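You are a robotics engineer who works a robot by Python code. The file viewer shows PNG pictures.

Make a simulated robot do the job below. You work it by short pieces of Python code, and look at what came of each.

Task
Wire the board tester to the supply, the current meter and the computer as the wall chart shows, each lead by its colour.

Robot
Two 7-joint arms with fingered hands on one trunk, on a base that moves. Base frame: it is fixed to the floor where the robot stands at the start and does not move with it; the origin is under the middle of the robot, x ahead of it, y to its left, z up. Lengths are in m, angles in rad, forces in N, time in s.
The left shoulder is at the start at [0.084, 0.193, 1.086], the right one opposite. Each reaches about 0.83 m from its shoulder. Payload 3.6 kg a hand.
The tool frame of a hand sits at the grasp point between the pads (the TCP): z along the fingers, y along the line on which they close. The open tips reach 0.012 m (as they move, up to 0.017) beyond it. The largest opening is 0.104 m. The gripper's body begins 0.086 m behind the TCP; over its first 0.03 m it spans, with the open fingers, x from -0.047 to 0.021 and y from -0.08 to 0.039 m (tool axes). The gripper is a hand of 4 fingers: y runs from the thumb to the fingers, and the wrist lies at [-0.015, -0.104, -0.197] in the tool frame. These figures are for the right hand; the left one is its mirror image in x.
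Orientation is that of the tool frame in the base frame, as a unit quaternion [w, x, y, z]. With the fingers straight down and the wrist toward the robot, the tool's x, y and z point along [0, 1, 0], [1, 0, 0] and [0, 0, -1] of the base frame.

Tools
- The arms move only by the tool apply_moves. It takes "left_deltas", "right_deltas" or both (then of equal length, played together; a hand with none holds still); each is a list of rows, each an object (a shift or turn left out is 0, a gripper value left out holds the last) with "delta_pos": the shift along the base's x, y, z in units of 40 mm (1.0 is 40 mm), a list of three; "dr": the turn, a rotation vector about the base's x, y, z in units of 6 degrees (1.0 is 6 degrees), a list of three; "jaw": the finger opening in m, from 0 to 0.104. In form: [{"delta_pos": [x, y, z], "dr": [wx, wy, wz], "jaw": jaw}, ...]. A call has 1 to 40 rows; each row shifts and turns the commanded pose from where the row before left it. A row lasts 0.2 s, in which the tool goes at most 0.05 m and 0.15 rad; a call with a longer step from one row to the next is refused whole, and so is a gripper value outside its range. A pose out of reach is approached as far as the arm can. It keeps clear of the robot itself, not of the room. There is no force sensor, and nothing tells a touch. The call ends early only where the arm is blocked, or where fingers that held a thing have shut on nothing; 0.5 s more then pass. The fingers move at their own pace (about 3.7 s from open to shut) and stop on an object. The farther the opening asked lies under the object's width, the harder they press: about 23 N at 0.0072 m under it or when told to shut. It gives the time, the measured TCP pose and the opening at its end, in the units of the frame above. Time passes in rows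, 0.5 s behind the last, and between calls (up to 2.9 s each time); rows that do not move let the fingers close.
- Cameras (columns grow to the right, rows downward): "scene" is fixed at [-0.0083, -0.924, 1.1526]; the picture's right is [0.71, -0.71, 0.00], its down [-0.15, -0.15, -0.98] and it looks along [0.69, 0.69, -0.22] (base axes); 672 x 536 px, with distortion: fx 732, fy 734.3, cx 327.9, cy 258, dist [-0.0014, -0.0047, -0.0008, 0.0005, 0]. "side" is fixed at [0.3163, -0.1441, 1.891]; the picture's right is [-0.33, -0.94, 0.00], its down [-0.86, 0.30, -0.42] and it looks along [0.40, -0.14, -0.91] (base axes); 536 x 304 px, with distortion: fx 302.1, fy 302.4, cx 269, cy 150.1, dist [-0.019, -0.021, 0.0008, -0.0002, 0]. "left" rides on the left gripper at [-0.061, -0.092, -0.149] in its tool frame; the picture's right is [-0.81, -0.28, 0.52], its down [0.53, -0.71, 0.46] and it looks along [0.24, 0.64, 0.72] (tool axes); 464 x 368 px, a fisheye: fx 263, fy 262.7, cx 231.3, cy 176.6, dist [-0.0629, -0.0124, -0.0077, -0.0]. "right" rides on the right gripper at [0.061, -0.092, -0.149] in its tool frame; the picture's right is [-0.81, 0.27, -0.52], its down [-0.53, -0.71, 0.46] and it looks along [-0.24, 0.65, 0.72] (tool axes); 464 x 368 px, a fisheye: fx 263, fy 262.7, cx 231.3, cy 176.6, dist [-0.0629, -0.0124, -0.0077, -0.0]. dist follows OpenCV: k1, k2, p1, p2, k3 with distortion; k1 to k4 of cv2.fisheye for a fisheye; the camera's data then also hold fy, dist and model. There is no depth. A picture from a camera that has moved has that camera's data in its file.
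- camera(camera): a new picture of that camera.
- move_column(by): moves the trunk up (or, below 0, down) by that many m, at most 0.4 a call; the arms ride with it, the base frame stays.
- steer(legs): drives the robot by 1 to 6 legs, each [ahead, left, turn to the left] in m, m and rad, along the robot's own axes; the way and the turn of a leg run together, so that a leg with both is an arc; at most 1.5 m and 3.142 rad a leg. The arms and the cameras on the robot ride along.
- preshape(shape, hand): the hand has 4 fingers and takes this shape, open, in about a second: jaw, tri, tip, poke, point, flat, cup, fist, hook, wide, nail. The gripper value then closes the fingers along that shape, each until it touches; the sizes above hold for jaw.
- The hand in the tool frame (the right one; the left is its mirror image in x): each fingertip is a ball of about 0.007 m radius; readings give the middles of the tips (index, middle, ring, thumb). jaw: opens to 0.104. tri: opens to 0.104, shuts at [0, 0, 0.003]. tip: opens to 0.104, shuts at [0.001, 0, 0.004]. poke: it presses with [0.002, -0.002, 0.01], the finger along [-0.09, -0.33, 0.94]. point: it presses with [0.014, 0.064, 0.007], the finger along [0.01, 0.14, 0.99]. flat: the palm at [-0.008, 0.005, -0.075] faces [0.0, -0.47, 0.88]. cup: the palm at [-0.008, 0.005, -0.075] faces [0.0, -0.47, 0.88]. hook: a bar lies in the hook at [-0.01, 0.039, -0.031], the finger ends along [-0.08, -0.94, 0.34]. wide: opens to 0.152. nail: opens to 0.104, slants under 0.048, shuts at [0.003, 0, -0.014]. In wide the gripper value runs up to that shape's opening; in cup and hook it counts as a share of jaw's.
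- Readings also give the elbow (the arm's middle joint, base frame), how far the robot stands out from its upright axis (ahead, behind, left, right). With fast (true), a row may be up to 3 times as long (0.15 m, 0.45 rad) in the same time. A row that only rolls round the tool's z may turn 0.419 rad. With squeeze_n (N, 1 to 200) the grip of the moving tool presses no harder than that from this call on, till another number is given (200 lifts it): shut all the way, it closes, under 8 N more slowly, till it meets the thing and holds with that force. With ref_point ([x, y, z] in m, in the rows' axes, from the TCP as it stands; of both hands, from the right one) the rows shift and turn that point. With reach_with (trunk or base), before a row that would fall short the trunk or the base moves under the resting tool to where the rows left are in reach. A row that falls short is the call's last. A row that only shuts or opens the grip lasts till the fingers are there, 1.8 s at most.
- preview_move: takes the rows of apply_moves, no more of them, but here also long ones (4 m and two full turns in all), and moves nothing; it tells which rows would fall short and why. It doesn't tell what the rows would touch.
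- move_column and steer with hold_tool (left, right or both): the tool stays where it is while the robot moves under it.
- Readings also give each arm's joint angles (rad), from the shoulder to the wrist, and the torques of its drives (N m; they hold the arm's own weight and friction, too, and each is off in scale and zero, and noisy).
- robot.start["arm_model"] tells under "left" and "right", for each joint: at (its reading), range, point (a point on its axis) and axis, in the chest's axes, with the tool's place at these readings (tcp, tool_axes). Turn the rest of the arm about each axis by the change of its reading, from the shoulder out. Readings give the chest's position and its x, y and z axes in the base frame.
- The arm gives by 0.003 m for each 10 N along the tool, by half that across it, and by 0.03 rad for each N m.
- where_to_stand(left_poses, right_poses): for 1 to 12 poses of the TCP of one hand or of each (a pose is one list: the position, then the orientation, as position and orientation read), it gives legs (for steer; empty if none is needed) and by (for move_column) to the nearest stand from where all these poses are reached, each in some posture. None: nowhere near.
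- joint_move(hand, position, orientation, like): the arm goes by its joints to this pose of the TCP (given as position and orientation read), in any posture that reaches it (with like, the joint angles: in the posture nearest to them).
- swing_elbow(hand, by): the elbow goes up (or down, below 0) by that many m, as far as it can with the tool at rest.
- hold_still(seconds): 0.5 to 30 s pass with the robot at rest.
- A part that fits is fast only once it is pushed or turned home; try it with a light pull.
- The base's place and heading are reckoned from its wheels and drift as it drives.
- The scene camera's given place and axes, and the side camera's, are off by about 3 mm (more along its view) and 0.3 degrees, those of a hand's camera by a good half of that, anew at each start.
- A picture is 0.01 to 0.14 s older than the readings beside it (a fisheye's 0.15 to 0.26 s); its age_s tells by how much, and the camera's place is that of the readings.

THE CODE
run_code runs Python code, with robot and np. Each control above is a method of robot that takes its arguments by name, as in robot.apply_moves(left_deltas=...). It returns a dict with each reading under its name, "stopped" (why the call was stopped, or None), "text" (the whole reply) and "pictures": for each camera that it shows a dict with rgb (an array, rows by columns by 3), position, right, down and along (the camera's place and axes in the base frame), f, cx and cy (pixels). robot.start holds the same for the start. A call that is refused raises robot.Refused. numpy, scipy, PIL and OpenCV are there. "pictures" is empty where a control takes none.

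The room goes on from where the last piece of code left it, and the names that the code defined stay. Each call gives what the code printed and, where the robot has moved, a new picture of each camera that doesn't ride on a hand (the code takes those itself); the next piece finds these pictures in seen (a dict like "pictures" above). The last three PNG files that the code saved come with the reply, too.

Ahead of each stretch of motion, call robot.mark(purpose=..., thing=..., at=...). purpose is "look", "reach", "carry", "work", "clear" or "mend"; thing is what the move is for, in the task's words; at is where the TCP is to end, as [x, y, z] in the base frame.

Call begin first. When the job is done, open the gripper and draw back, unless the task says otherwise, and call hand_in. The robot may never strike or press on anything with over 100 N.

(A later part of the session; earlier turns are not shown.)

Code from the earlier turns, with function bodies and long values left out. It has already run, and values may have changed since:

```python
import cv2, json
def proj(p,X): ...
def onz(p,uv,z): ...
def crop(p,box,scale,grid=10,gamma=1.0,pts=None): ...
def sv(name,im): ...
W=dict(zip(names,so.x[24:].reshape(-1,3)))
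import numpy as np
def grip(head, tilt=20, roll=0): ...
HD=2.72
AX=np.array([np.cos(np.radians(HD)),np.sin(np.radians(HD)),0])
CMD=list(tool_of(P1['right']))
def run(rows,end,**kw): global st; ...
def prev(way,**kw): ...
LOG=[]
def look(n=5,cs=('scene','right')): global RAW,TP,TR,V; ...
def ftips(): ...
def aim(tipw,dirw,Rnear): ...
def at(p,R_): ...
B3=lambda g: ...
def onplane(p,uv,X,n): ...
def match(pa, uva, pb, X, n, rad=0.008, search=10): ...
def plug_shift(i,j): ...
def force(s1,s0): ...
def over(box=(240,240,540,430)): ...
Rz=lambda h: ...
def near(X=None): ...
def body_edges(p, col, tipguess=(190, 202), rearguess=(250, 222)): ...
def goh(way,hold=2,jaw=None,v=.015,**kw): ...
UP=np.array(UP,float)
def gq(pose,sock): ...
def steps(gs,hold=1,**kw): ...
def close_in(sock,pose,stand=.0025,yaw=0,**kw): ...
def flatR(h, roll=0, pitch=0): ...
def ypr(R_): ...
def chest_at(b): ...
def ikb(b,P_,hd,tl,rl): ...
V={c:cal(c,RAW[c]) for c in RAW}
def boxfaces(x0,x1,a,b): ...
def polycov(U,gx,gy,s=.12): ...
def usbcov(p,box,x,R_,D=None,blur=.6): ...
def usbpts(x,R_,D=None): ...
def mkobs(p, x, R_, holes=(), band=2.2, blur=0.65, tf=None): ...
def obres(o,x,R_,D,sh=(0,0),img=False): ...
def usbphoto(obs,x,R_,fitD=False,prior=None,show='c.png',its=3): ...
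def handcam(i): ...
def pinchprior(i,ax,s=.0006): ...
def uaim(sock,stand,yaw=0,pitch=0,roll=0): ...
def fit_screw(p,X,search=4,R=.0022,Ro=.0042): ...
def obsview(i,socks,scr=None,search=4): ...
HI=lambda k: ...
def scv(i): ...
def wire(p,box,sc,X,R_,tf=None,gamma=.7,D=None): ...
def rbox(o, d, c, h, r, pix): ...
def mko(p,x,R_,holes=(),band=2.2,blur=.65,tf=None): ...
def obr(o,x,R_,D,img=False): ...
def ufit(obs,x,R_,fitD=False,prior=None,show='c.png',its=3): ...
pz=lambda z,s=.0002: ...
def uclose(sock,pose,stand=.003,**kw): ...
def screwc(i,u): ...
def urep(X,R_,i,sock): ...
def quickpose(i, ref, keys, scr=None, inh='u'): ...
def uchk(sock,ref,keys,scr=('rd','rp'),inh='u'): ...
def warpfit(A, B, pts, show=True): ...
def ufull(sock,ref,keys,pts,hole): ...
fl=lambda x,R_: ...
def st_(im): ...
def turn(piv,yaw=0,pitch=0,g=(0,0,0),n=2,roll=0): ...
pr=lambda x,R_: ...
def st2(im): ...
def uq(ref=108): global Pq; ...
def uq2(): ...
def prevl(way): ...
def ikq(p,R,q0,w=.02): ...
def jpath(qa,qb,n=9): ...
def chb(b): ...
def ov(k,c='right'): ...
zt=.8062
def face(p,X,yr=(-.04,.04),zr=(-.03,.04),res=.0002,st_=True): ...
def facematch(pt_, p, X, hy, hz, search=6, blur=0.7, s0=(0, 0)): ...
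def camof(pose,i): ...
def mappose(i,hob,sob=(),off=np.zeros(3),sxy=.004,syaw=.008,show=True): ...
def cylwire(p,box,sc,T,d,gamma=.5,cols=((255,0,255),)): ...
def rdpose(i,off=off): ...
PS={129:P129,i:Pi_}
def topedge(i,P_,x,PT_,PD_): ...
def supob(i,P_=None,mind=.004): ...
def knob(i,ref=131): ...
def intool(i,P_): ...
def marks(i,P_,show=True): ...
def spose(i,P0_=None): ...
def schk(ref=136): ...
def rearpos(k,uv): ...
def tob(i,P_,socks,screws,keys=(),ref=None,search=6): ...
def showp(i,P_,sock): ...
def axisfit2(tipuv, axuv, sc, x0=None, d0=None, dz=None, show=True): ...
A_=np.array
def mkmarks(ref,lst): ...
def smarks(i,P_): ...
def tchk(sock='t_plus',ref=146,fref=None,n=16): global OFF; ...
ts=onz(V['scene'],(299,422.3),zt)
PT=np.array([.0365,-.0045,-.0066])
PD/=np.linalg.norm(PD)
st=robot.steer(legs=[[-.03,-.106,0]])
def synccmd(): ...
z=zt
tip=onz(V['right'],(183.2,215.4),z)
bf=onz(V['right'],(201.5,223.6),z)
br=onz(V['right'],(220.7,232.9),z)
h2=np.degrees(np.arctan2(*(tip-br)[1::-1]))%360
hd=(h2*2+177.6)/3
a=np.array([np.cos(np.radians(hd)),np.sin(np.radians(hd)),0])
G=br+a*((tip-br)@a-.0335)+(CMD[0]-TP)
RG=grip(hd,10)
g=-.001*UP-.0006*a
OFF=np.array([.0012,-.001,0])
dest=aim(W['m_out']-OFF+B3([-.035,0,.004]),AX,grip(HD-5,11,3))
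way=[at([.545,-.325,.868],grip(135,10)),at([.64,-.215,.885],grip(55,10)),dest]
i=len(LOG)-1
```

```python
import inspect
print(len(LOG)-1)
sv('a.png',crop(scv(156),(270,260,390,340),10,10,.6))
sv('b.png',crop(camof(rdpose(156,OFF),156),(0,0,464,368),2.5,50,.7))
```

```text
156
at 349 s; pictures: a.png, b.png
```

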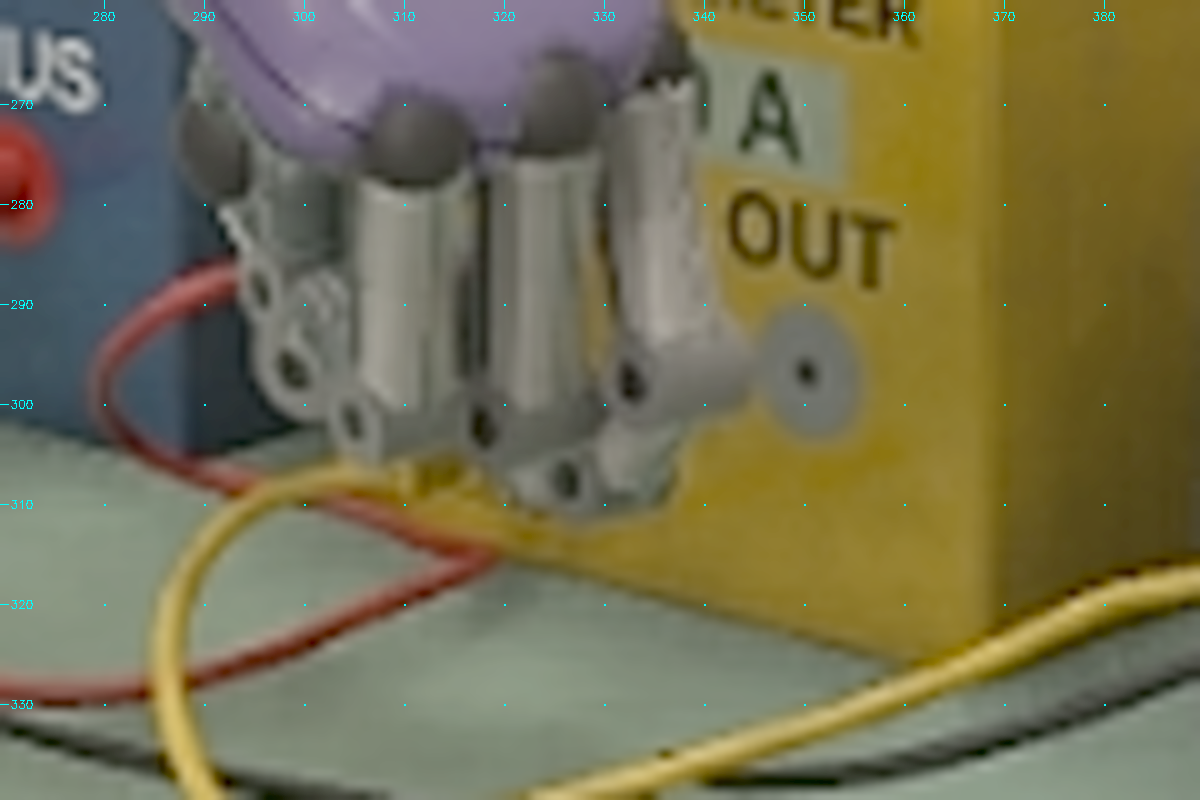

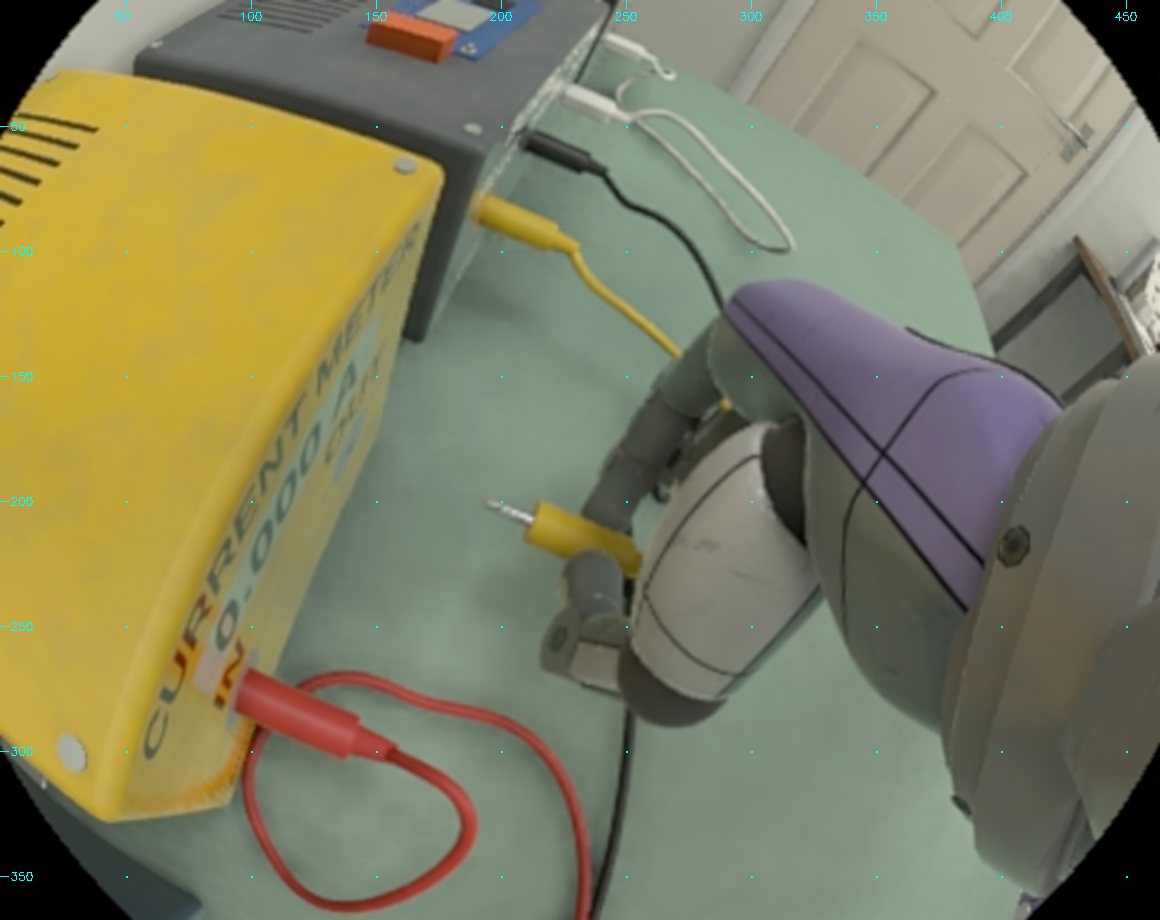

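```python
P_=rdpose(156,OFF)
hob=tob(156,P_,['m_out'],['scr_m_fr','scr_m_fl','scr_t_fl','scr_m_br'],['ring_l','blk','brd_l'],search=8)
PS[156]=mappose(156,hob,off=OFF);gq(PS[156],'m_out')
showp(156,PS[156],'m_out')
sv('c.png',np.vstack([crop(scv(155),(292,378,348,412),20,5,.6),cylwire(scv(155),(292,378,348,412),20,rdpose(155,A_([.0012,0,0]))[0]+rdpose(155,A_([.0012,0,0]))[1]@PT,rdpose(155,A_([.0012,0,0]))[1]@PD)]))
plug_shift(155,156)
for k in ['scr_m_fr','scr_m_fl','scr_t_fl','scr_m_br','m_in','m_out']: print(k,W[k])
```

```text
[('m_out', [-0.1, -0.6], 0.12), ('scr_m_fr', [0.4, -1.9], 0.47), ('scr_m_fl', [-0.5, 0.4], 0.88), ('scr_t_fl', [-0.2, -0.7], 0.96), ('scr_m_br', [-5.4, 4.6], 0.5), ('ring_l', [-0.2, -0.6], 0.67), ('brd_l', [-0.5, -0.4], 0.67)]
156 d [-0.2  0.1 -0.6  0.7  0.5 -2. ] sd [0.18 0.2  0.36 3.79 2.81 2.21] res [-0.2  0.4  0.2 -0.2  0.1 -0.2 -0.   0.  -0.6  0.2  0.1 -0.3]
socket-tip (ahead,left,up) [35.96 -1.02 -2.51] dir deg [ 0.2 -0.3]
plug shift px [0.49 0.24] corr 0.94
scr_m_fr [ 0.8004 -0.1974  0.9147]
scr_m_fl [ 0.7941 -0.0736  0.915 ]
scr_t_fl [ 0.803  -0.2531  0.8954]
scr_m_br [ 0.936  -0.1919  0.9152]
m_in [ 0.7875 -0.101   0.8445]
m_out [ 0.7911 -0.1708  0.8445]
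at 349 s; pictures: a.png, b.png, c.png
```

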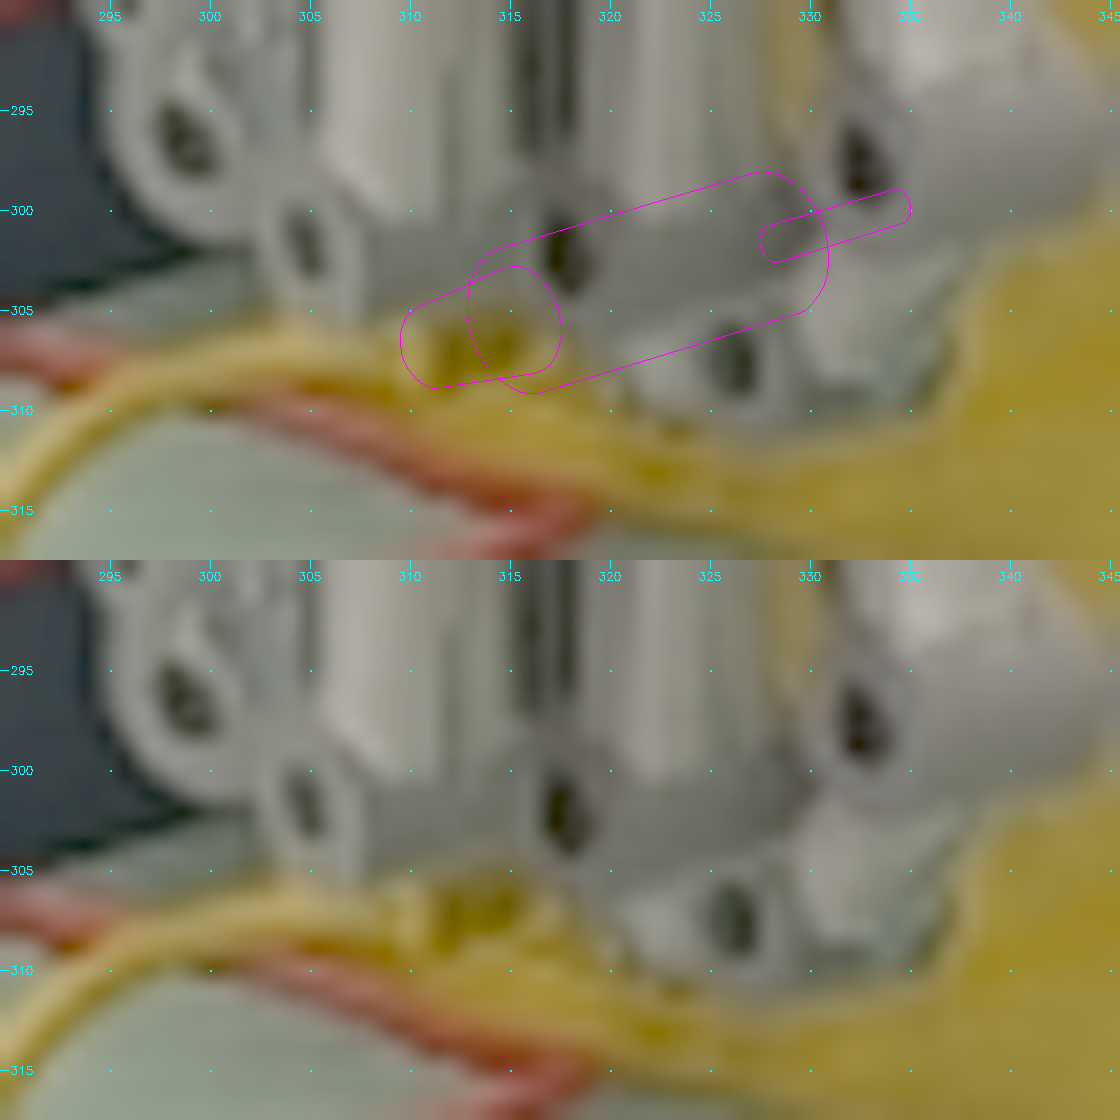

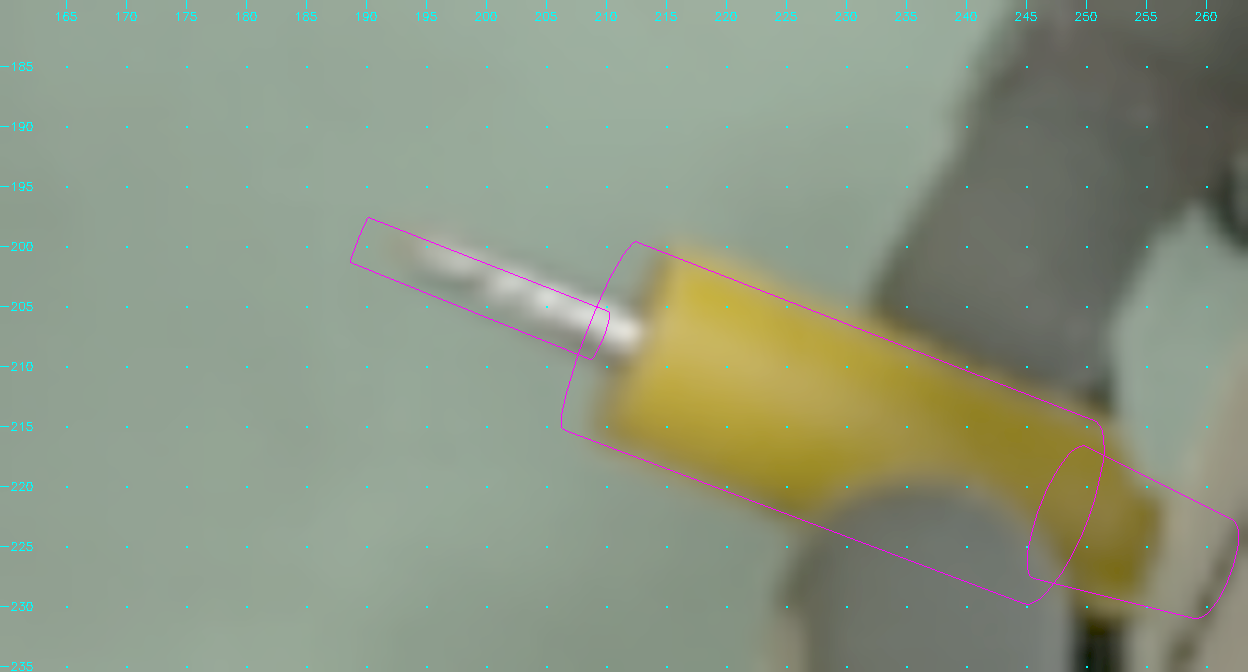

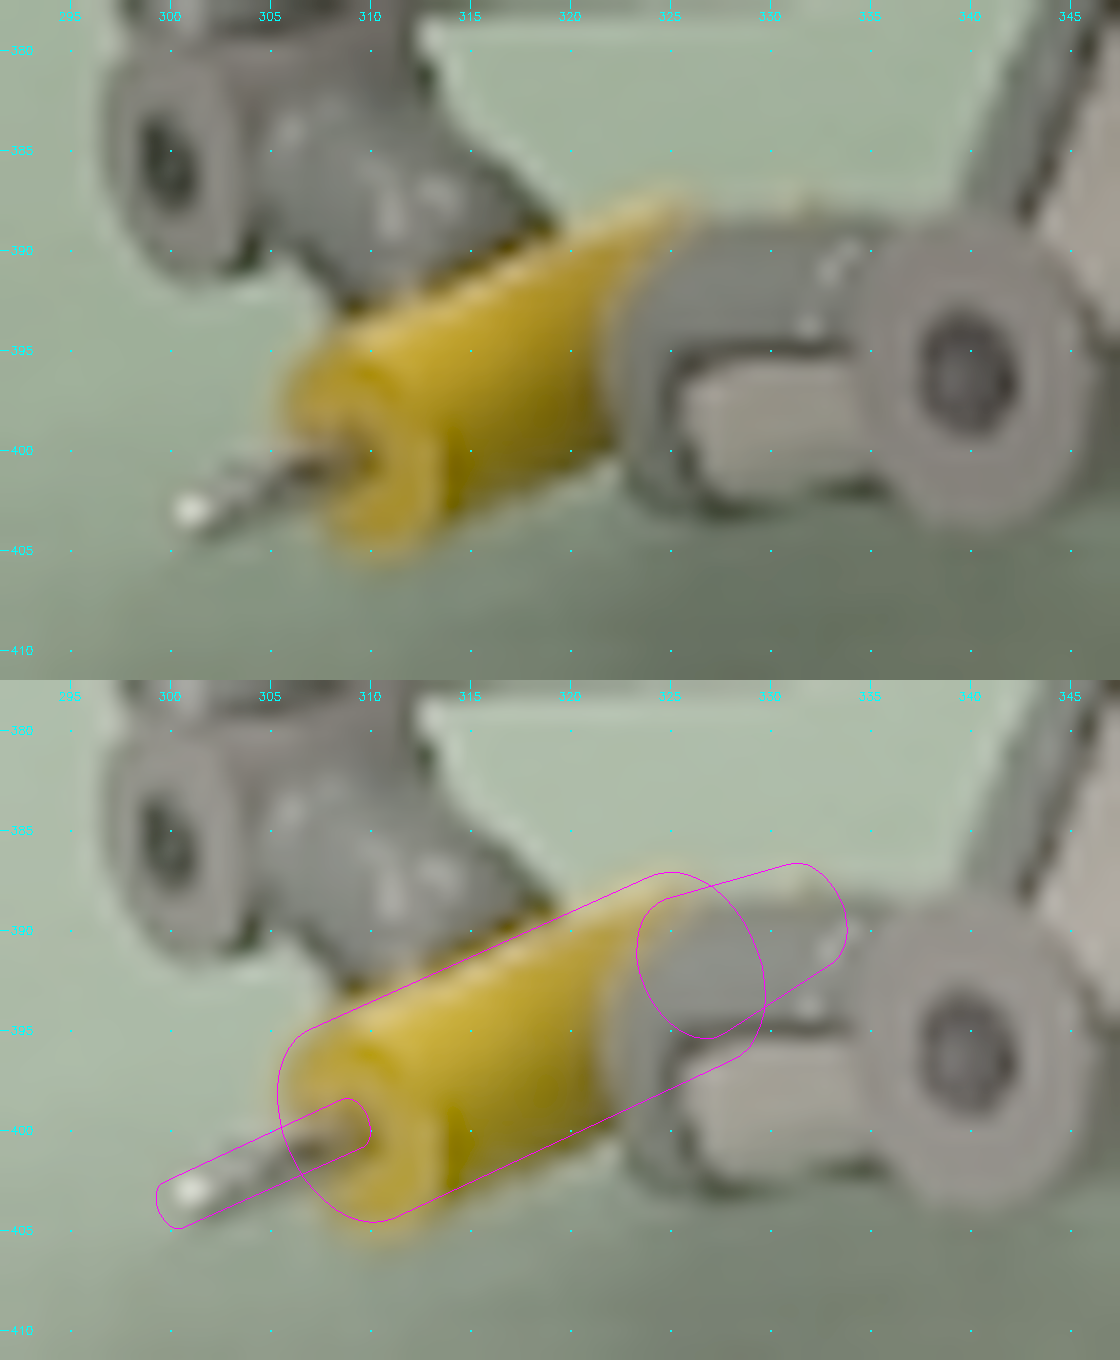

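```python
E=body_edges(LOG[156][1]['right'],'yellow',(191,199.5),(250,222.5))
for e in E:
    c=np.polyfit(e[:,0],e[:,1],1);print(np.round(e[[0,-1]],2),c,np.std(np.polyval(c,e[:,0])-e[:,1]))
c0=np.polyfit(E[0][:,0],E[0][:,1],1);c1=np.polyfit(E[1][:,0],E[1][:,1],1);cm=(c0+c1)/2
for x in (192.5,212.5,220,228): print(x,np.polyval(cm,x))
sv('a.png',crop(LOG[156][1]['right'],(182,188,262,236),16,5,.7))
```

```text
[[216.48 200.2 ]
 [232.32 206.38]] [  0.4101 111.4095] 0.13759929712389207
[[210.06 216.7 ]
 [221.35 220.77]] [  0.3836 135.7475] 0.13393123269949556
192.5 199.98090386388049
212.5 207.9188138691748
220 210.89553012116022
228 214.07069412327795
at 349 s; pictures: a.png
```

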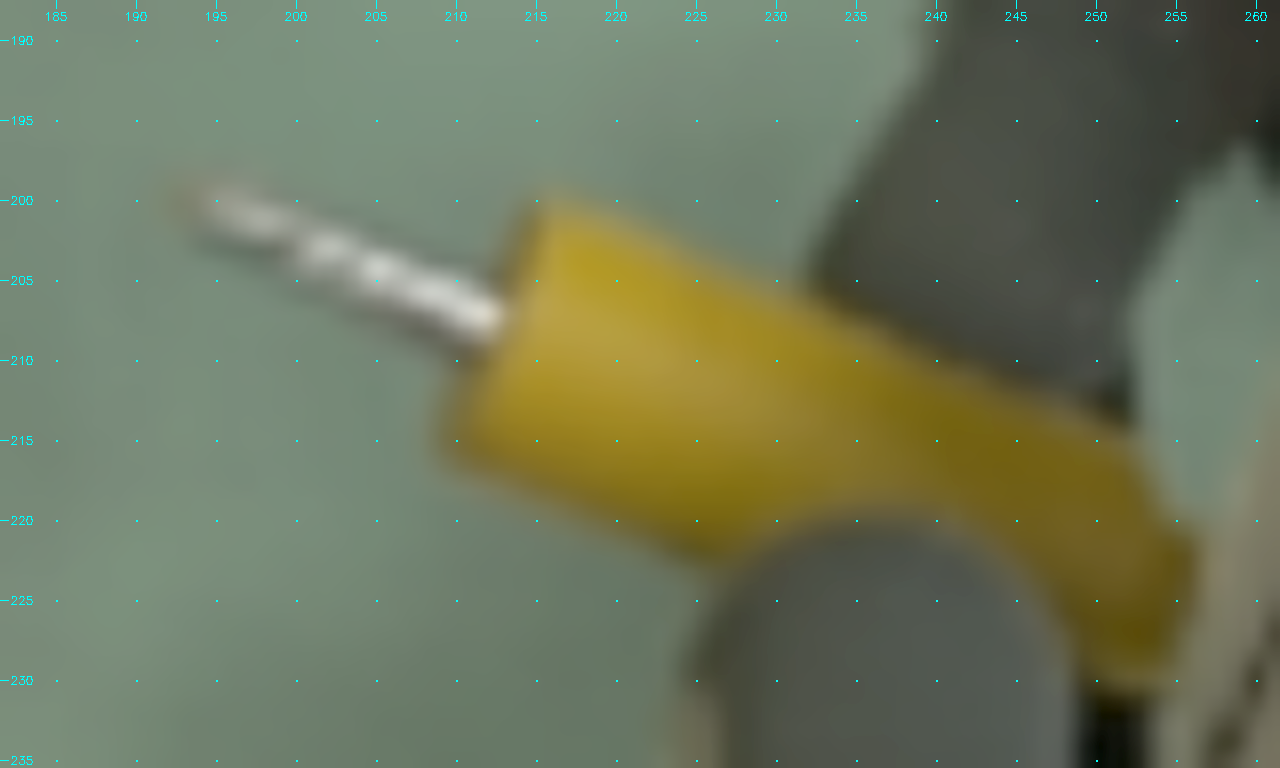

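```python
P155=rdpose(155,A_([.0012,0,0]))
x,d,o=axisfit2(A_([192.1,199.85]),[((212.5,207.9),.014,.25),((220,210.9),.02,.25),((228,214.1),.026,.3)],
 [(scv(156),PS[156],A_([310.3,307.4]),.0515,0,A_([1.,.4]),0),
  (scv(155),P155,A_([300.6,403.5]),0,0,A_([.5,.3]),1),(scv(155),P155,A_([309.5,400.2]),.014,0,A_([.4,.25]),1),(scv(155),P155,A_([326.,387.3]),.0417,.0053,A_([1.2,.35]),1)])
m=np.array(st['right_fingertips'])[[0,3]].mean(0);print(m,st['right_fingertips']);e=(x-m)-d*((x-m)@d);print('axis - tips mid',e*1e3,'stick',(x-m)@d)
PT,PD=x,d;gq(PS[156],'m_out');showp(156,PS[156],'m_out')
SM=mkmarks(156,[((332.7,297.8),[-.005,0,0]),((318,302.3),[-.0205,0,0])]);print(SM)
print(LOG[146][0]['right_fingertips'])
```

```text
PT [34.9  -3.76 -6.83] PD [ 0.982 -0.09   0.164] off [-0.26  0.68] sd [0.27 0.62 0.85 0.91 0.82] res [ 0.1 -0.2 -0.2 -0.1  0.2  0.2  0.1  0.   1.1 -0.1 -1.4  0.3  0.5 -0.2  0.5 -0.3]
[ 0.0034 -0.002  -0.0144] [[0.0035, 0.0093, -0.0137], [-0.0077, -0.0036, -0.0594], [-0.0254, -0.004, -0.0661], [0.0034, -0.0132, -0.0151]]
axis - tips mid [-0.279   1.0908  2.2625] stick 0.0322987749464174
socket-tip (ahead,left,up) [37.64 -0.42 -2.44] dir deg [ 0.2 -0. ]
[(array([331.9648, 298.0574]), array([-0.005 ,  0.0381, -0.0364])), (array([317.7838, 301.802 ]), array([-0.0205,  0.0245, -0.0326]))]
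[[0.0036, 0.0096, -0.014], [-0.0074, -0.002, -0.0585], [-0.0246, -0.0051, -0.0653], [0.0027, -0.0125, -0.0153]]
at 349 s; pictures: a.png, b.png
```

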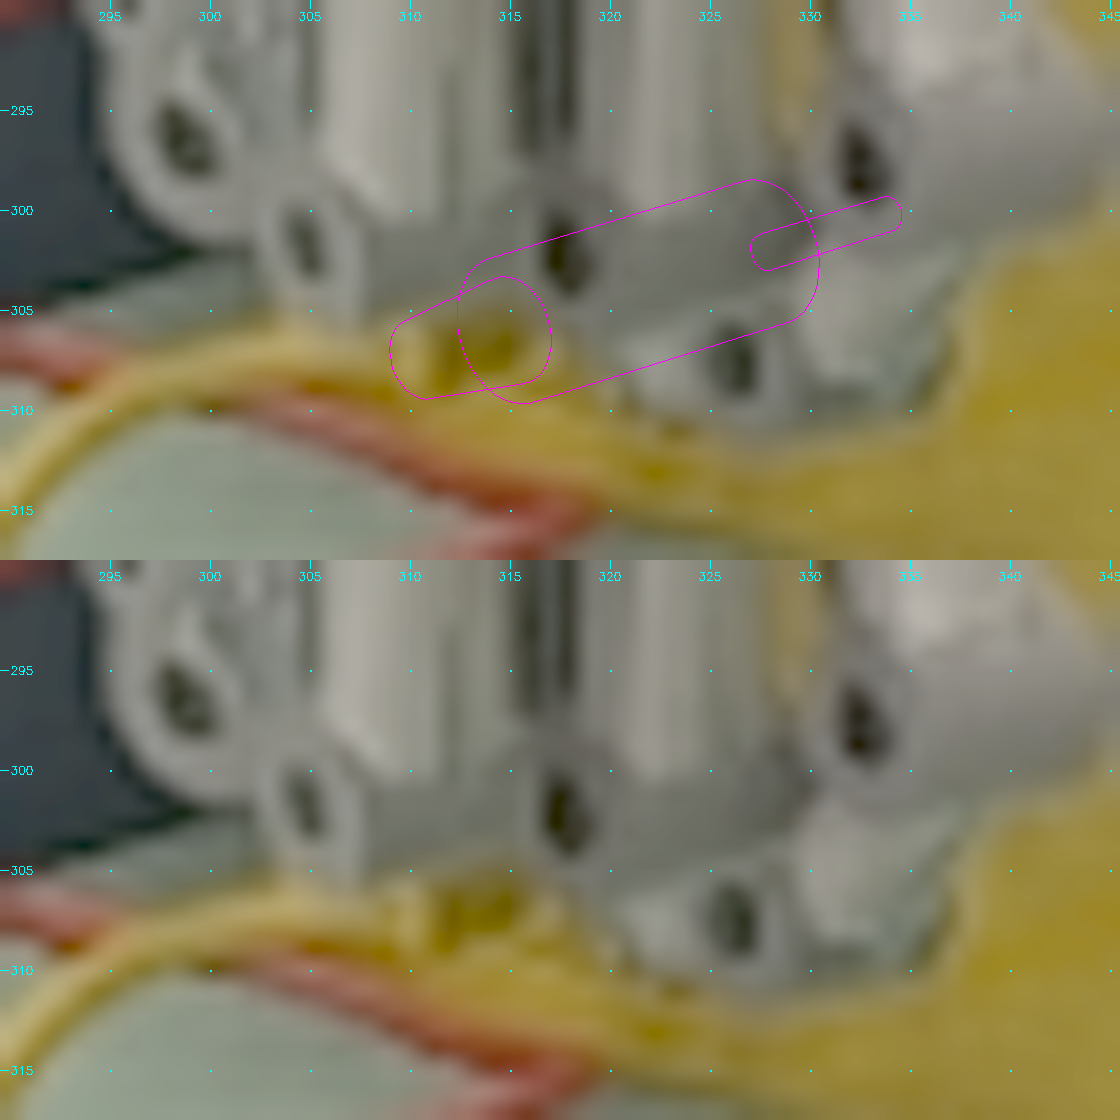

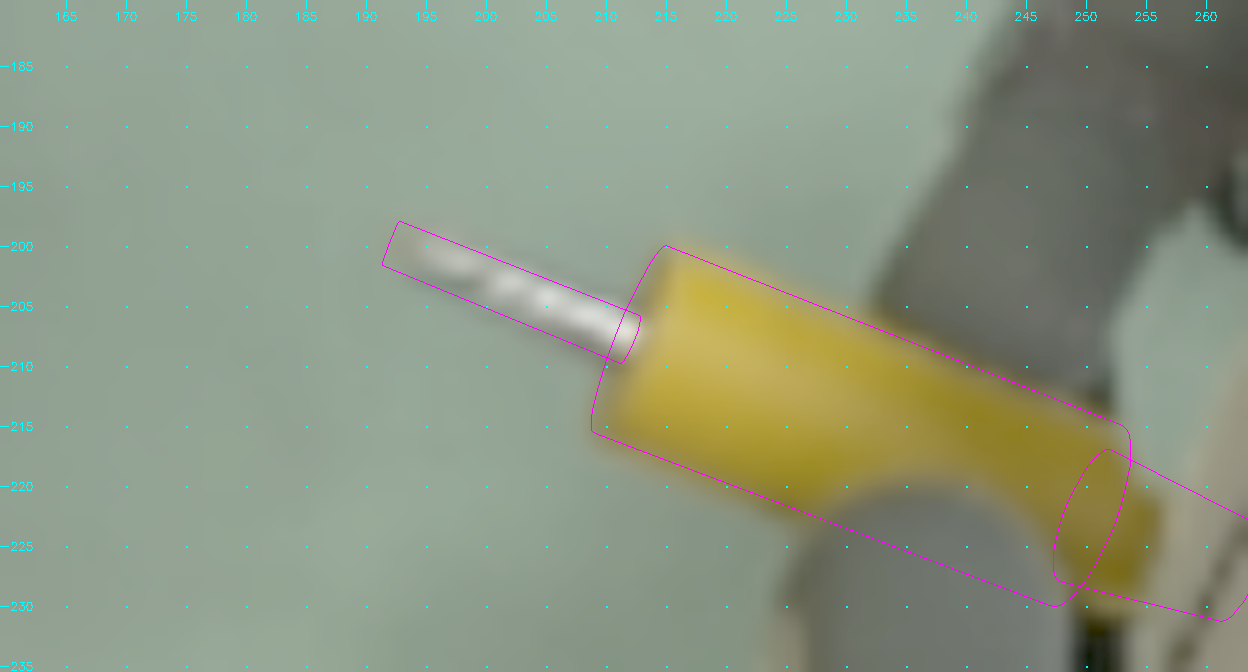

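```python
TSK=['m_out'];TS=['scr_m_fr','scr_m_fl','scr_t_fl'];TK=['ring_l','brd_l']
p_,R_=aim(W['m_out']-.0045*AX,Rz(np.radians(-1))@AX,PS[156][1])
robot.mark(purpose='carry',thing='yellow lead plug to the current meter OUT socket',at=[float(v) for v in p_])
close_in('m_out',PS[156],stand=.0045,yaw=-1,v=.008)
i=tchk('m_out',156,156)
sv('c.png',crop(camof(PS[i],i),(100,120,300,260),6,10,.8))
```

```text
t 351.1 stopped None pos [0.7525, -0.1722, 0.8328] w 0.0059 q [-0.773, 2.231, 1.065, 1.513, 1.243, -1.627, 2.55] tips [0.0035, 0.0093, -0.0137] [0.0034, -0.0132, -0.0151] tq [14.91, 1.54, 9.56, -0.76, -0.5, -0.35, 0.05] chest [0.1714, 0.0991, 1.0973]
tool [ 0.7544 -0.1725  0.832 ] -cmd mm [ 1.5 -0.4 -1.2] deg [0.3  0.1  0.66] read-tool [-1.9  0.3  0.8]
157
plug shift px [ 0.1  -0.07] corr 0.99
push force est [-0.1  0.2  0.6]
[('scr_m_fr', [-0.7, -1.5], 0.44), ('scr_m_fl', [1.0, 3.0], 0.64), ('scr_t_fl', [-2.2, -0.9], 0.97), ('ring_l', [-2.7, -0.7], 0.66), ('brd_l', [-3.1, -0.5], 0.62)]
[-0.93  0.75] [-0.75  0.72] 
157 d [-0.9 -0.4 -0.6 -0.3 -1.3  0.3] sd [ 0.89  0.53  0.31  3.89  3.93 10.55] res [-0.1 -0.6  0.8 -0.5  0.5 -0.4 -0.5 -0.2 -0.7 -0.1 -0.3  0. ]
socket-tip (ahead,left,up) [ 4.25  1.27 -0.05] dir deg [-0.6  0.3]
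at 351 s; pictures: scene, side, a.png, b.png, c.png
```

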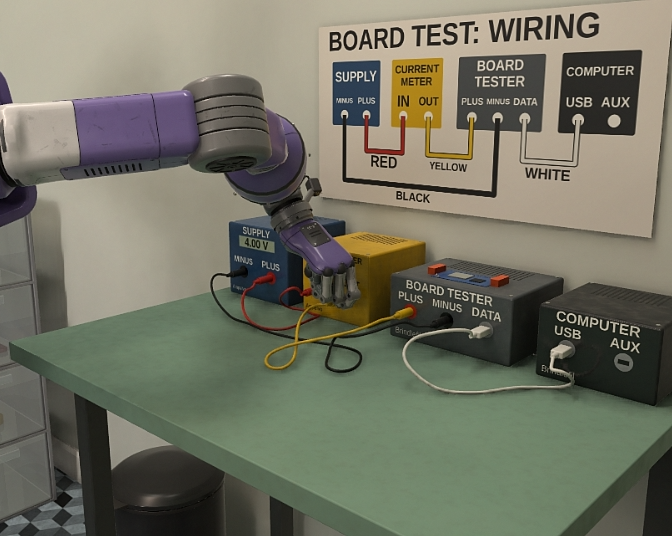

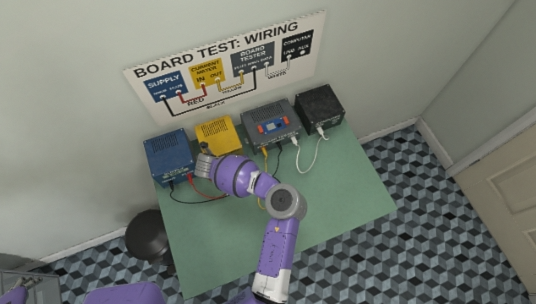

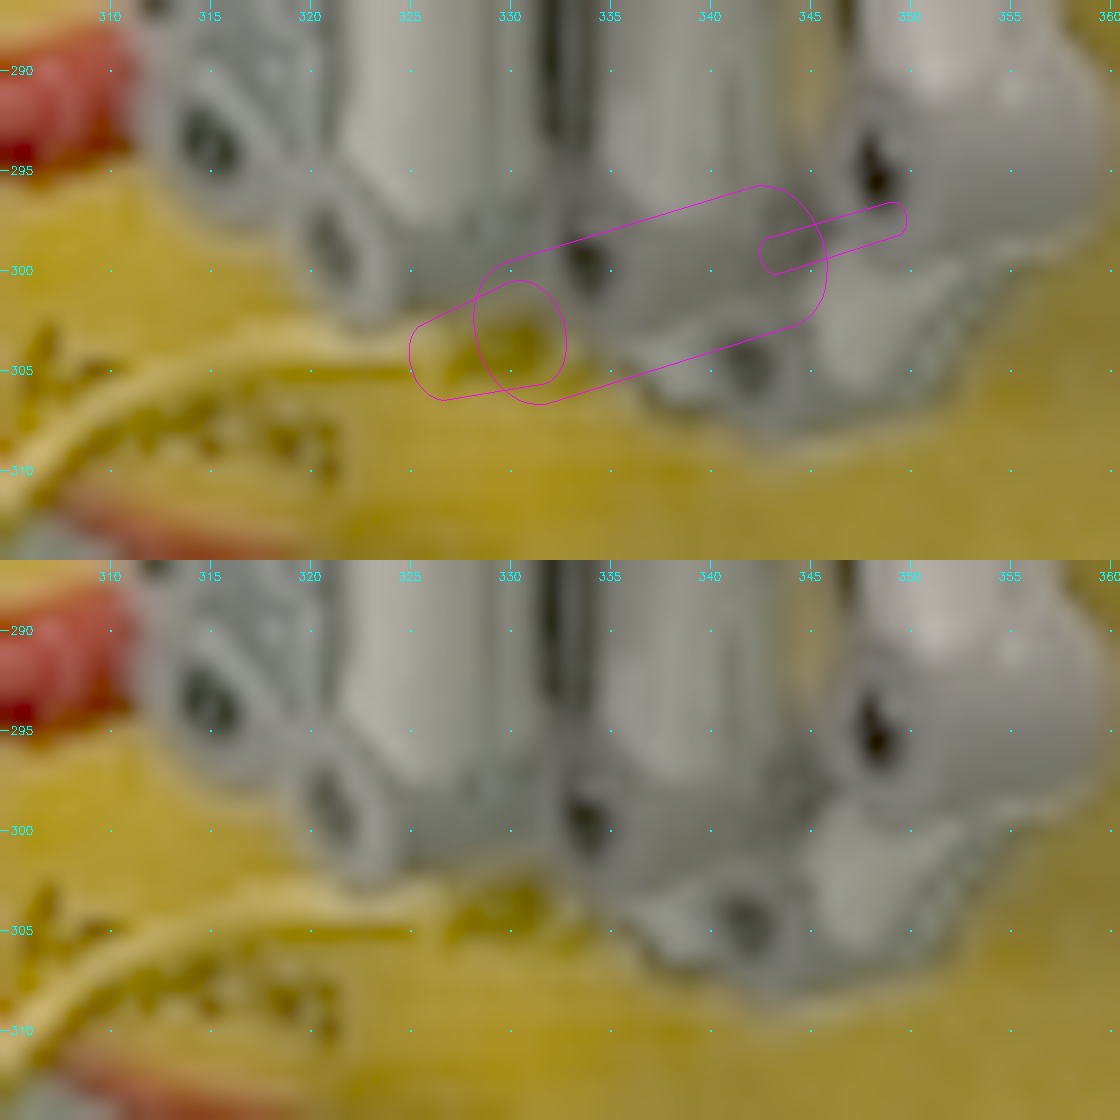

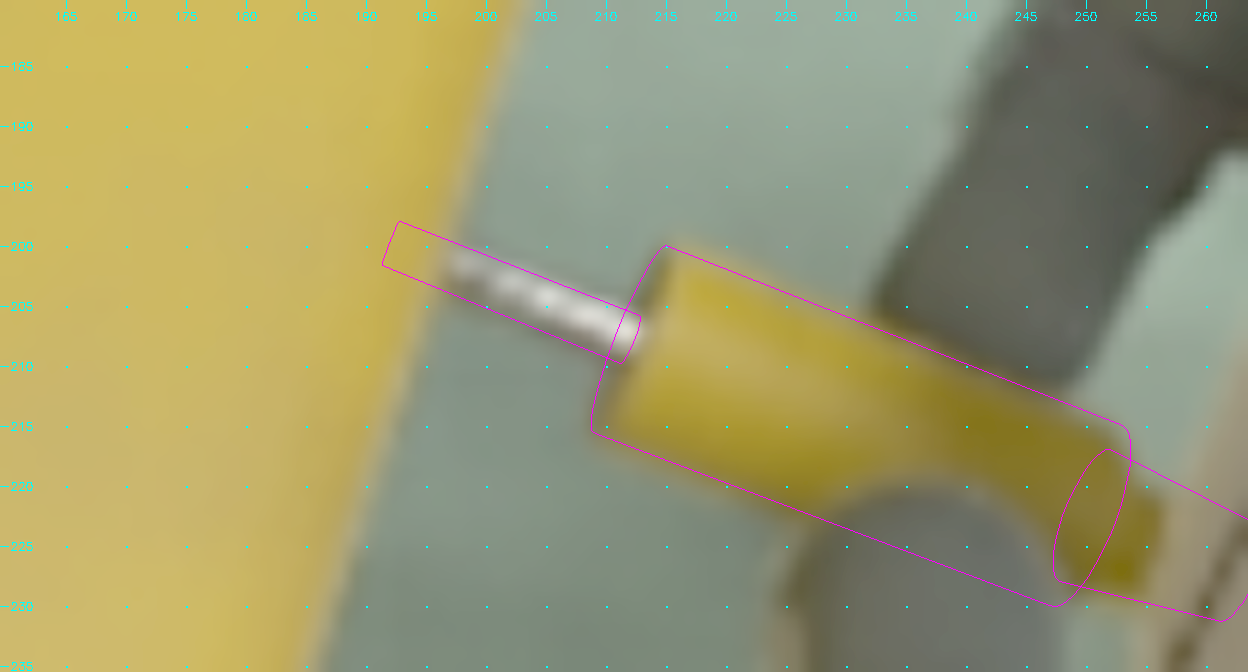

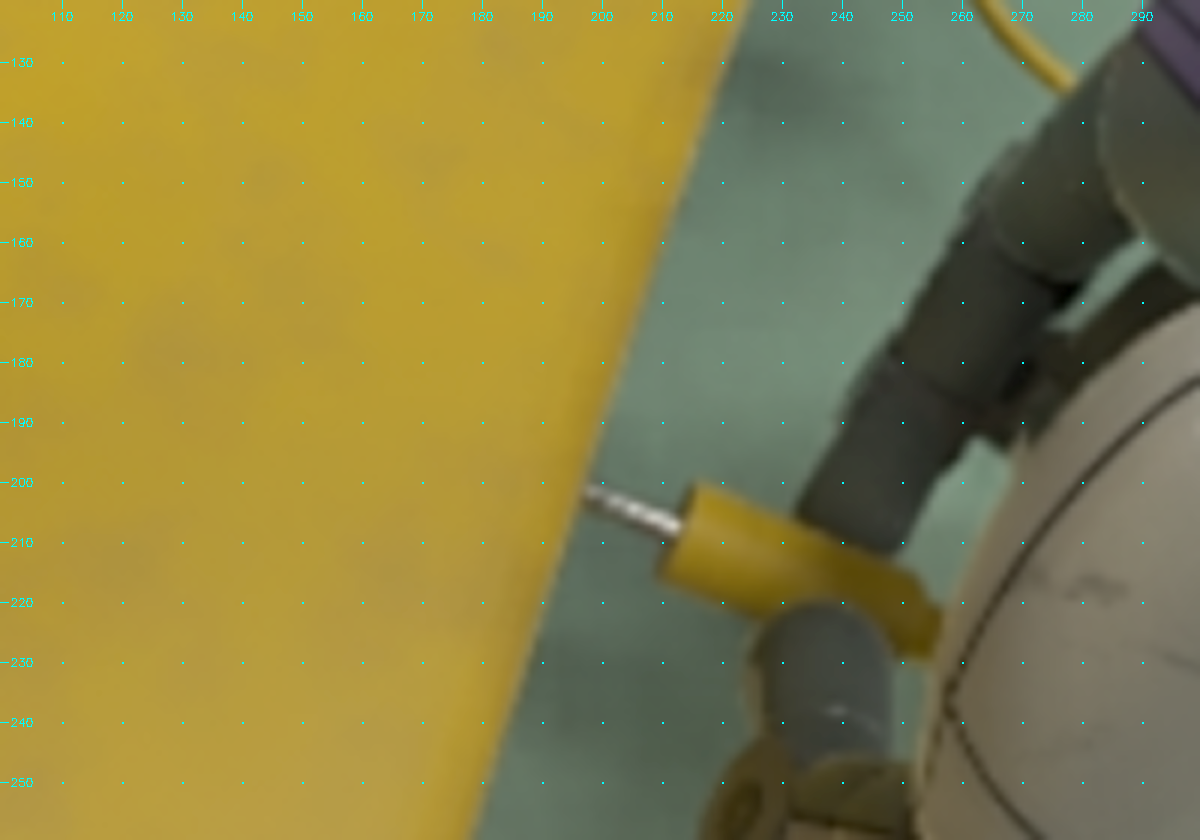

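```python
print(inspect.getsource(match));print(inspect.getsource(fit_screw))
pa=camof(PS[156],156);pb=camof(PS[157],157)
sv('a.png',crop(pb,(0,0,464,368),2.5,50,.8))
ims=[]
for k in ['scr_m_fr','scr_m_fl','scr_t_fl']:
    row=[]
    for p in (pa,pb):
        u=proj(p,W[k]);print(k,u);ui=np.round(u).astype(int);box=(ui[0]-12,ui[1]-10,ui[0]+12,ui[1]+10)
        im=crop(p,box,18,5,.9);cv2.circle(im,tuple(np.round((u-box[:2]+.5)*18).astype(int)),3,(255,0,255),-1);row.append(im)
    ims.append(np.hstack(row))
sv('b.png',np.vstack(ims))
```

```text
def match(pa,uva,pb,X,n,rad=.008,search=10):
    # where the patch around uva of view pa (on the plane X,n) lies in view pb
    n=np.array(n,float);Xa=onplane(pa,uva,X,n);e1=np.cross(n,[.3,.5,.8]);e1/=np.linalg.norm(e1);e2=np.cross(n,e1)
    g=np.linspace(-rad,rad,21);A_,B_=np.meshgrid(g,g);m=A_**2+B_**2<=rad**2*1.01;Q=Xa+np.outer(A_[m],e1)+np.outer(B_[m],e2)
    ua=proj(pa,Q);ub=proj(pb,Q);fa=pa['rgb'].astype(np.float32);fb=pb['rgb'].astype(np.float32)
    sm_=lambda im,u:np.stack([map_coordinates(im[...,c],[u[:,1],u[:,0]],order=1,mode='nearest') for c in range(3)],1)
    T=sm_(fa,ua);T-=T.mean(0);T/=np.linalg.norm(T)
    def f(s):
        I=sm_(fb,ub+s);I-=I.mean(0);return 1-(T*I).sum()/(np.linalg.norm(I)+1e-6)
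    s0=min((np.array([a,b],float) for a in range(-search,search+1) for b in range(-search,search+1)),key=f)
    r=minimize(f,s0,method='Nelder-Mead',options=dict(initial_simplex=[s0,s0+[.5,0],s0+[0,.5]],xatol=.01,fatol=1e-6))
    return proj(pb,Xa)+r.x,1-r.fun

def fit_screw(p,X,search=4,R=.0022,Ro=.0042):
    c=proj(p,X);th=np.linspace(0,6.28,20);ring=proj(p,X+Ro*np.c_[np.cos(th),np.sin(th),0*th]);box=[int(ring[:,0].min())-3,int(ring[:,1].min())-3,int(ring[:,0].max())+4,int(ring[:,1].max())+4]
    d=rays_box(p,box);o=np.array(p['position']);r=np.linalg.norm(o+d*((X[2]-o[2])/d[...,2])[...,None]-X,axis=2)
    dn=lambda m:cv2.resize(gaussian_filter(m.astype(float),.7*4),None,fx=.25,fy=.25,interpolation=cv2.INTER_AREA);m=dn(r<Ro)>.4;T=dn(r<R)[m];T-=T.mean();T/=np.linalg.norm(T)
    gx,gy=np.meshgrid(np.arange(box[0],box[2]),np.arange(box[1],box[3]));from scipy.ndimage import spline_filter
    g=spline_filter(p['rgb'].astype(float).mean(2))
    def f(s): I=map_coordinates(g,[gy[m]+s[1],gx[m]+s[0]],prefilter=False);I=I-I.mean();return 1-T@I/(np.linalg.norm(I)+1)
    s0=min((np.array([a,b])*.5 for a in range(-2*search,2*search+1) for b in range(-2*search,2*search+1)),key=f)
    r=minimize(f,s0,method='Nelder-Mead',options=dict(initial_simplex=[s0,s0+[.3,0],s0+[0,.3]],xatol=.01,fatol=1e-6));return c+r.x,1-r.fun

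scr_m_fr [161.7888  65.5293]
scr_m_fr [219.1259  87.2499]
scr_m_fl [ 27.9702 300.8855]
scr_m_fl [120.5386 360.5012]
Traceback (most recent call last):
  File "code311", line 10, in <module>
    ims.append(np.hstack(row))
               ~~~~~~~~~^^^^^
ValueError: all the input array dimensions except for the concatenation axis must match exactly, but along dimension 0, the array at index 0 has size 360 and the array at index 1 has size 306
at 351 s; pictures: a.png
```

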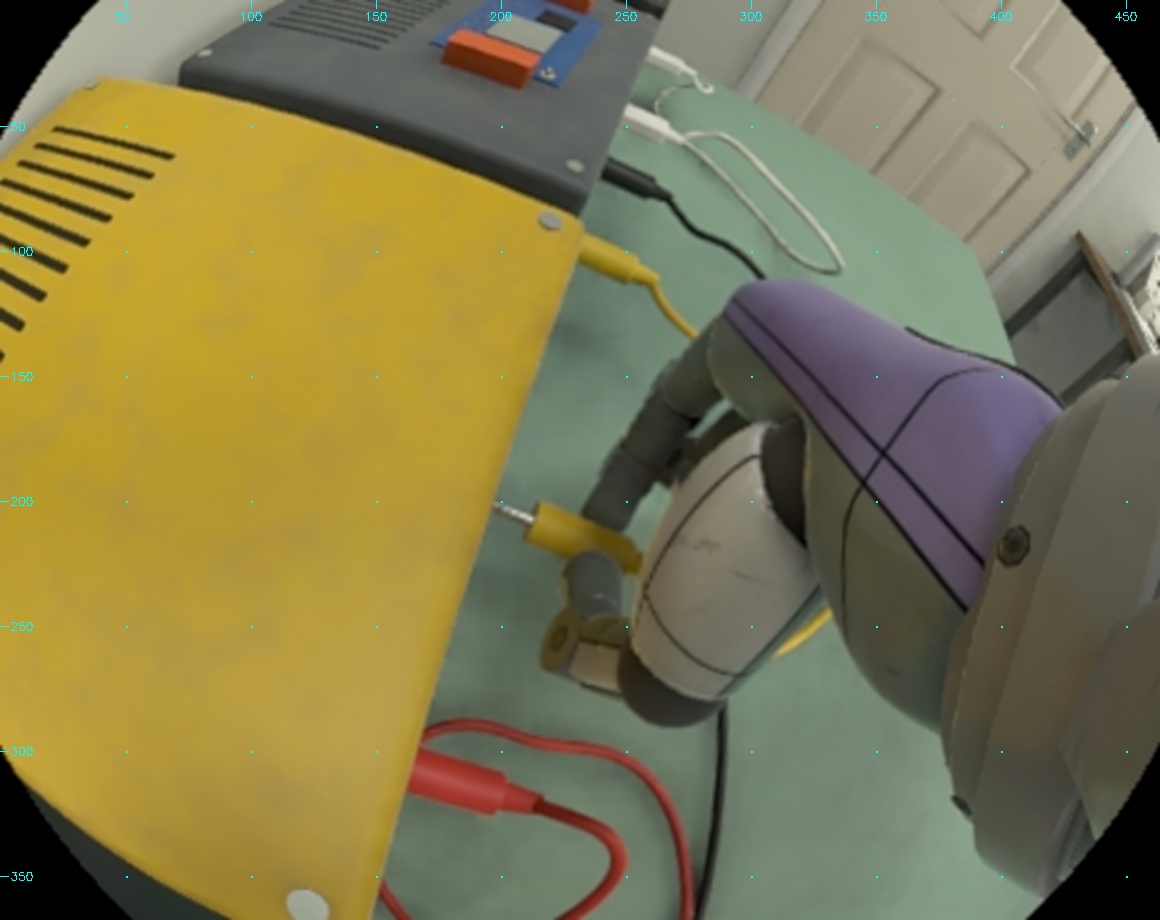

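```python
def bscrew(p,X,search=5):
    q=dict(p);I=p['rgb'].astype(float);g=255*(I[...,2]+3)/(I[...,0]+3);q['rgb']=np.dstack([g]*3)
    return fit_screw(q,X,search)
def mob(i,P_):
    p=camof(P_,i);hob=[];log=[]
    for k in ['scr_m_fr','scr_m_fl','scr_m_br']:
        u0=proj(p,W[k])
        if 7<u0[0]<457 and 7<u0[1]<363:
            u,c=bscrew(p,W[k]);log.append((k,np.round(u-u0,2).tolist(),round(float(c),2)))
            if c>.85: hob.append((W[k],u,.35 if k!='scr_m_fl' else .6))
    print(log);return hob
h156=tob(156,PS[156],['m_out'],['scr_t_fl'])+mob(156,PS[156])
PS[156]=mappose(156,h156,off=OFF);gq(PS[156],'m_out')
SM=mkmarks(156,[((332.7,297.8),[-.005,0,0]),((318,302.3),[-.0205,0,0])])
def relob(i,P_,ref=156):
    pa=camof(PS[ref],ref);pb=camof(P_,i);out=[];log=[]
    for nm,uv,z,rad in [('scr_m_fr',proj(pa,W['scr_m_fr']),W['scr_m_fr'][2],.0042),('scr_t_fl',proj(pa,W['scr_t_fl']),W['scr_t_fl'][2],.0045),('ring_l',proj(pa,W['ring_l']),W['ring_l'][2],.005),
                        ('vent1',(37,51),.9155,.006),('vent3',(22,65),.9155,.006),('vent4',(14,73),.9155,.005)]:
        X=onplane(pa,A_(uv),A_([0,0,z]),UP);u,c=match(pa,A_(uv),pb,X,UP,rad,4);log.append((nm,np.round(u-proj(pb,X),2).tolist(),round(float(c),2)))
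        if c>.85: out.append((X,u,.3 if nm[0]!='v' else .5))
    print(log);return out
h=relob(157,PS[157])+[o for o in mob(157,PS[157]) if o[2]>.5]
PS[157]=mappose(157,h,smarks(157,PS[157]),off=OFF,sxy=.002,syaw=.012);gq(PS[157],'m_out')
h=tob(157,PS[157],[],['scr_t_fl'])+mob(157,PS[157])
gq(mappose(157,h,smarks(157,PS[157]),off=OFF,sxy=.002,syaw=.012),'m_out')
```

```text
[('m_out', [0.1, -0.2], 0.12), ('scr_t_fl', [-0.0, 0.1], 0.96)]
[('scr_m_fr', [0.09, -0.0], 0.96), ('scr_m_fl', [0.24, -0.03], 0.95), ('scr_m_br', [-2.15, -1.28], 0.6)]
156 d [-0.2  0.3 -0.4  0.6  1.  -2.5] sd [0.17 0.25 0.31 2.94 2.48 2.13] res [-0.   0.3  0.  -0.2  0.   0.1  0.1 -0.3 -0.   0.1 -0.5  0.2  0.2 -0.3]
socket-tip (ahead,left,up) [37.65 -0.58 -2.55] dir deg [ 0.2 -0. ]
[('scr_m_fr', [0.71, 0.44], 0.97), ('scr_t_fl', [0.05, 0.14], 0.98), ('ring_l', [-0.12, 0.28], 0.91), ('vent1', [-0.92, 0.23], 0.99), ('vent3', [-0.54, 0.3], 0.99), ('vent4', [-0.53, 0.4], 0.99)]
[('scr_m_fr', [0.81, 0.46], 0.96), ('scr_m_fl', [1.73, 0.88], 0.86), ('scr_m_br', [-0.0, 1.32], 0.61)]
[-0.52  0.01] [-0.33 -0.01] 
157 d [-0.8 -0.5 -0.6 -0.7  0.6 -2.5] sd [0.18 0.22 0.19 1.94 2.16 1.12] res [-1.2 -0.3 -0.2  0.  -0.2 -0.9  1.5  0.   0.7  0.1  0.7  0.1 -0.1  0.9  1.2 -0.2  0.9 -0.2 -0.4 -0.3 -0.7 -0.2  0.2 -0.2]
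socket-tip (ahead,left,up) [4.09 1.52 0.  ] dir deg [-0.8  0.2]
[('scr_t_fl', [0.1, 0.1], 0.97)]
[('scr_m_fr', [0.49, 0.13], 0.96), ('scr_m_fl', [0.06, -0.56], 0.86), ('scr_m_br', [0.33, 1.26], 0.58)]
[-0.62  0.05] [-0.43  0.05] 
157 d [-0.6 -0.3 -0.6  0.1 -0.1 -1.9] sd [0.28 0.27 0.2  3.17 3.3  1.55] res [ 0.5 -0.2 -0.8 -0.4  0.3 -0.   1.2 -0.4  0.8 -0.5 -0.3 -0.1 -0.6  0.  -0.  -0.2]
socket-tip (ahead,left,up) [ 3.95  1.27 -0.09] dir deg [-0.7  0.2]
at 351 s; pictures: none, as the robot has not moved
```

```python
def mchk(fref=157,n=16):
    look(n);i=len(LOG)-1;print(i);plug_shift(156,i);force(st,LOG[fref][0])
    P_=rdpose(i,OFF+[-.0007,-.0004,-.0006])
    P_=mappose(i,relob(i,P_),smarks(i,P_),off=OFF,sxy=.002,syaw=.012,show=False)
    PS[i]=mappose(i,relob(i,P_)+[o for o in mob(i,P_) if o[2]>.5],smarks(i,P_),off=OFF,sxy=.002,syaw=.012);gq(PS[i],'m_out');showp(i,PS[i],'m_out');return i
robot.mark(purpose='work',thing='push the yellow lead plug into the current meter OUT socket',at=[float(v) for v in CMD[0]+B3([.018,.0015,0])])
steps([[.001,.0008,0],[.001,.0007,0]],hold=1)
i=mchk()
```

```text
t 351.9 stopped None pos [0.7551, -0.1697, 0.8314] w 0.0059 q [-0.775, 2.241, 1.066, 1.501, 1.246, -1.625, 2.548] tips [0.0035, 0.0093, -0.0137] [0.0034, -0.0132, -0.0151] tq [14.92, 1.65, 9.51, -0.96, -0.47, -0.36, 0.05] chest [0.1714, 0.099, 1.0973]
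tool [ 0.7555 -0.1711  0.8328] -cmd mm [ 0.6 -0.6 -0.4] deg [0.23 0.2  0.54] read-tool [-0.4  1.4 -1.4]
158
plug shift px [ 0.04 -0.1 ] corr 0.99
push force est [-0.1  0.  -0. ]
[('scr_m_fr', [-0.49, 0.64], 0.97), ('scr_t_fl', [-0.55, 0.34], 0.99), ('ring_l', [-0.58, 0.37], 0.88), ('vent1', [-1.81, 0.8], 0.99), ('vent3', [-1.49, 0.86], 0.99), ('vent4', [-1.51, 0.92], 0.99)]
[-0.66  0.01] [-0.32  0.53] 
[('scr_m_fr', [0.12, 0.05], 0.97), ('scr_t_fl', [0.05, 0.01], 0.99), ('ring_l', [0.09, 0.21], 0.88), ('vent1', [-0.48, 0.04], 0.99), ('vent3', [-0.08, -0.05], 0.99), ('vent4', [-0.09, -0.1], 0.99)]
[('scr_m_fr', [0.22, 0.01], 0.95), ('scr_m_fl', [-0.08, -1.41], 0.85), ('scr_m_br', [0.73, 1.33], 0.61)]
[-0.97 -0.18] [-0.63  0.34] 
158 d [-0.8 -1.  -0.6 -0.6 -0.6 -1.7] sd [0.19 0.22 0.2  1.93 2.27 1.13] res [-0.8 -0.5 -0.3 -0.2 -0.3 -0.7  1.3  0.   0.6  0.1  0.7  0.2 -0.2  1.   1.7  0.4  1.  -1.7 -0.4 -0.5 -0.7 -0.1 -0.2 -0.1]
socket-tip (ahead,left,up) [2.13 0.11 0.15] dir deg [-0.8  0.2]
at 352 s; pictures: scene, side, a.png, b.png
```

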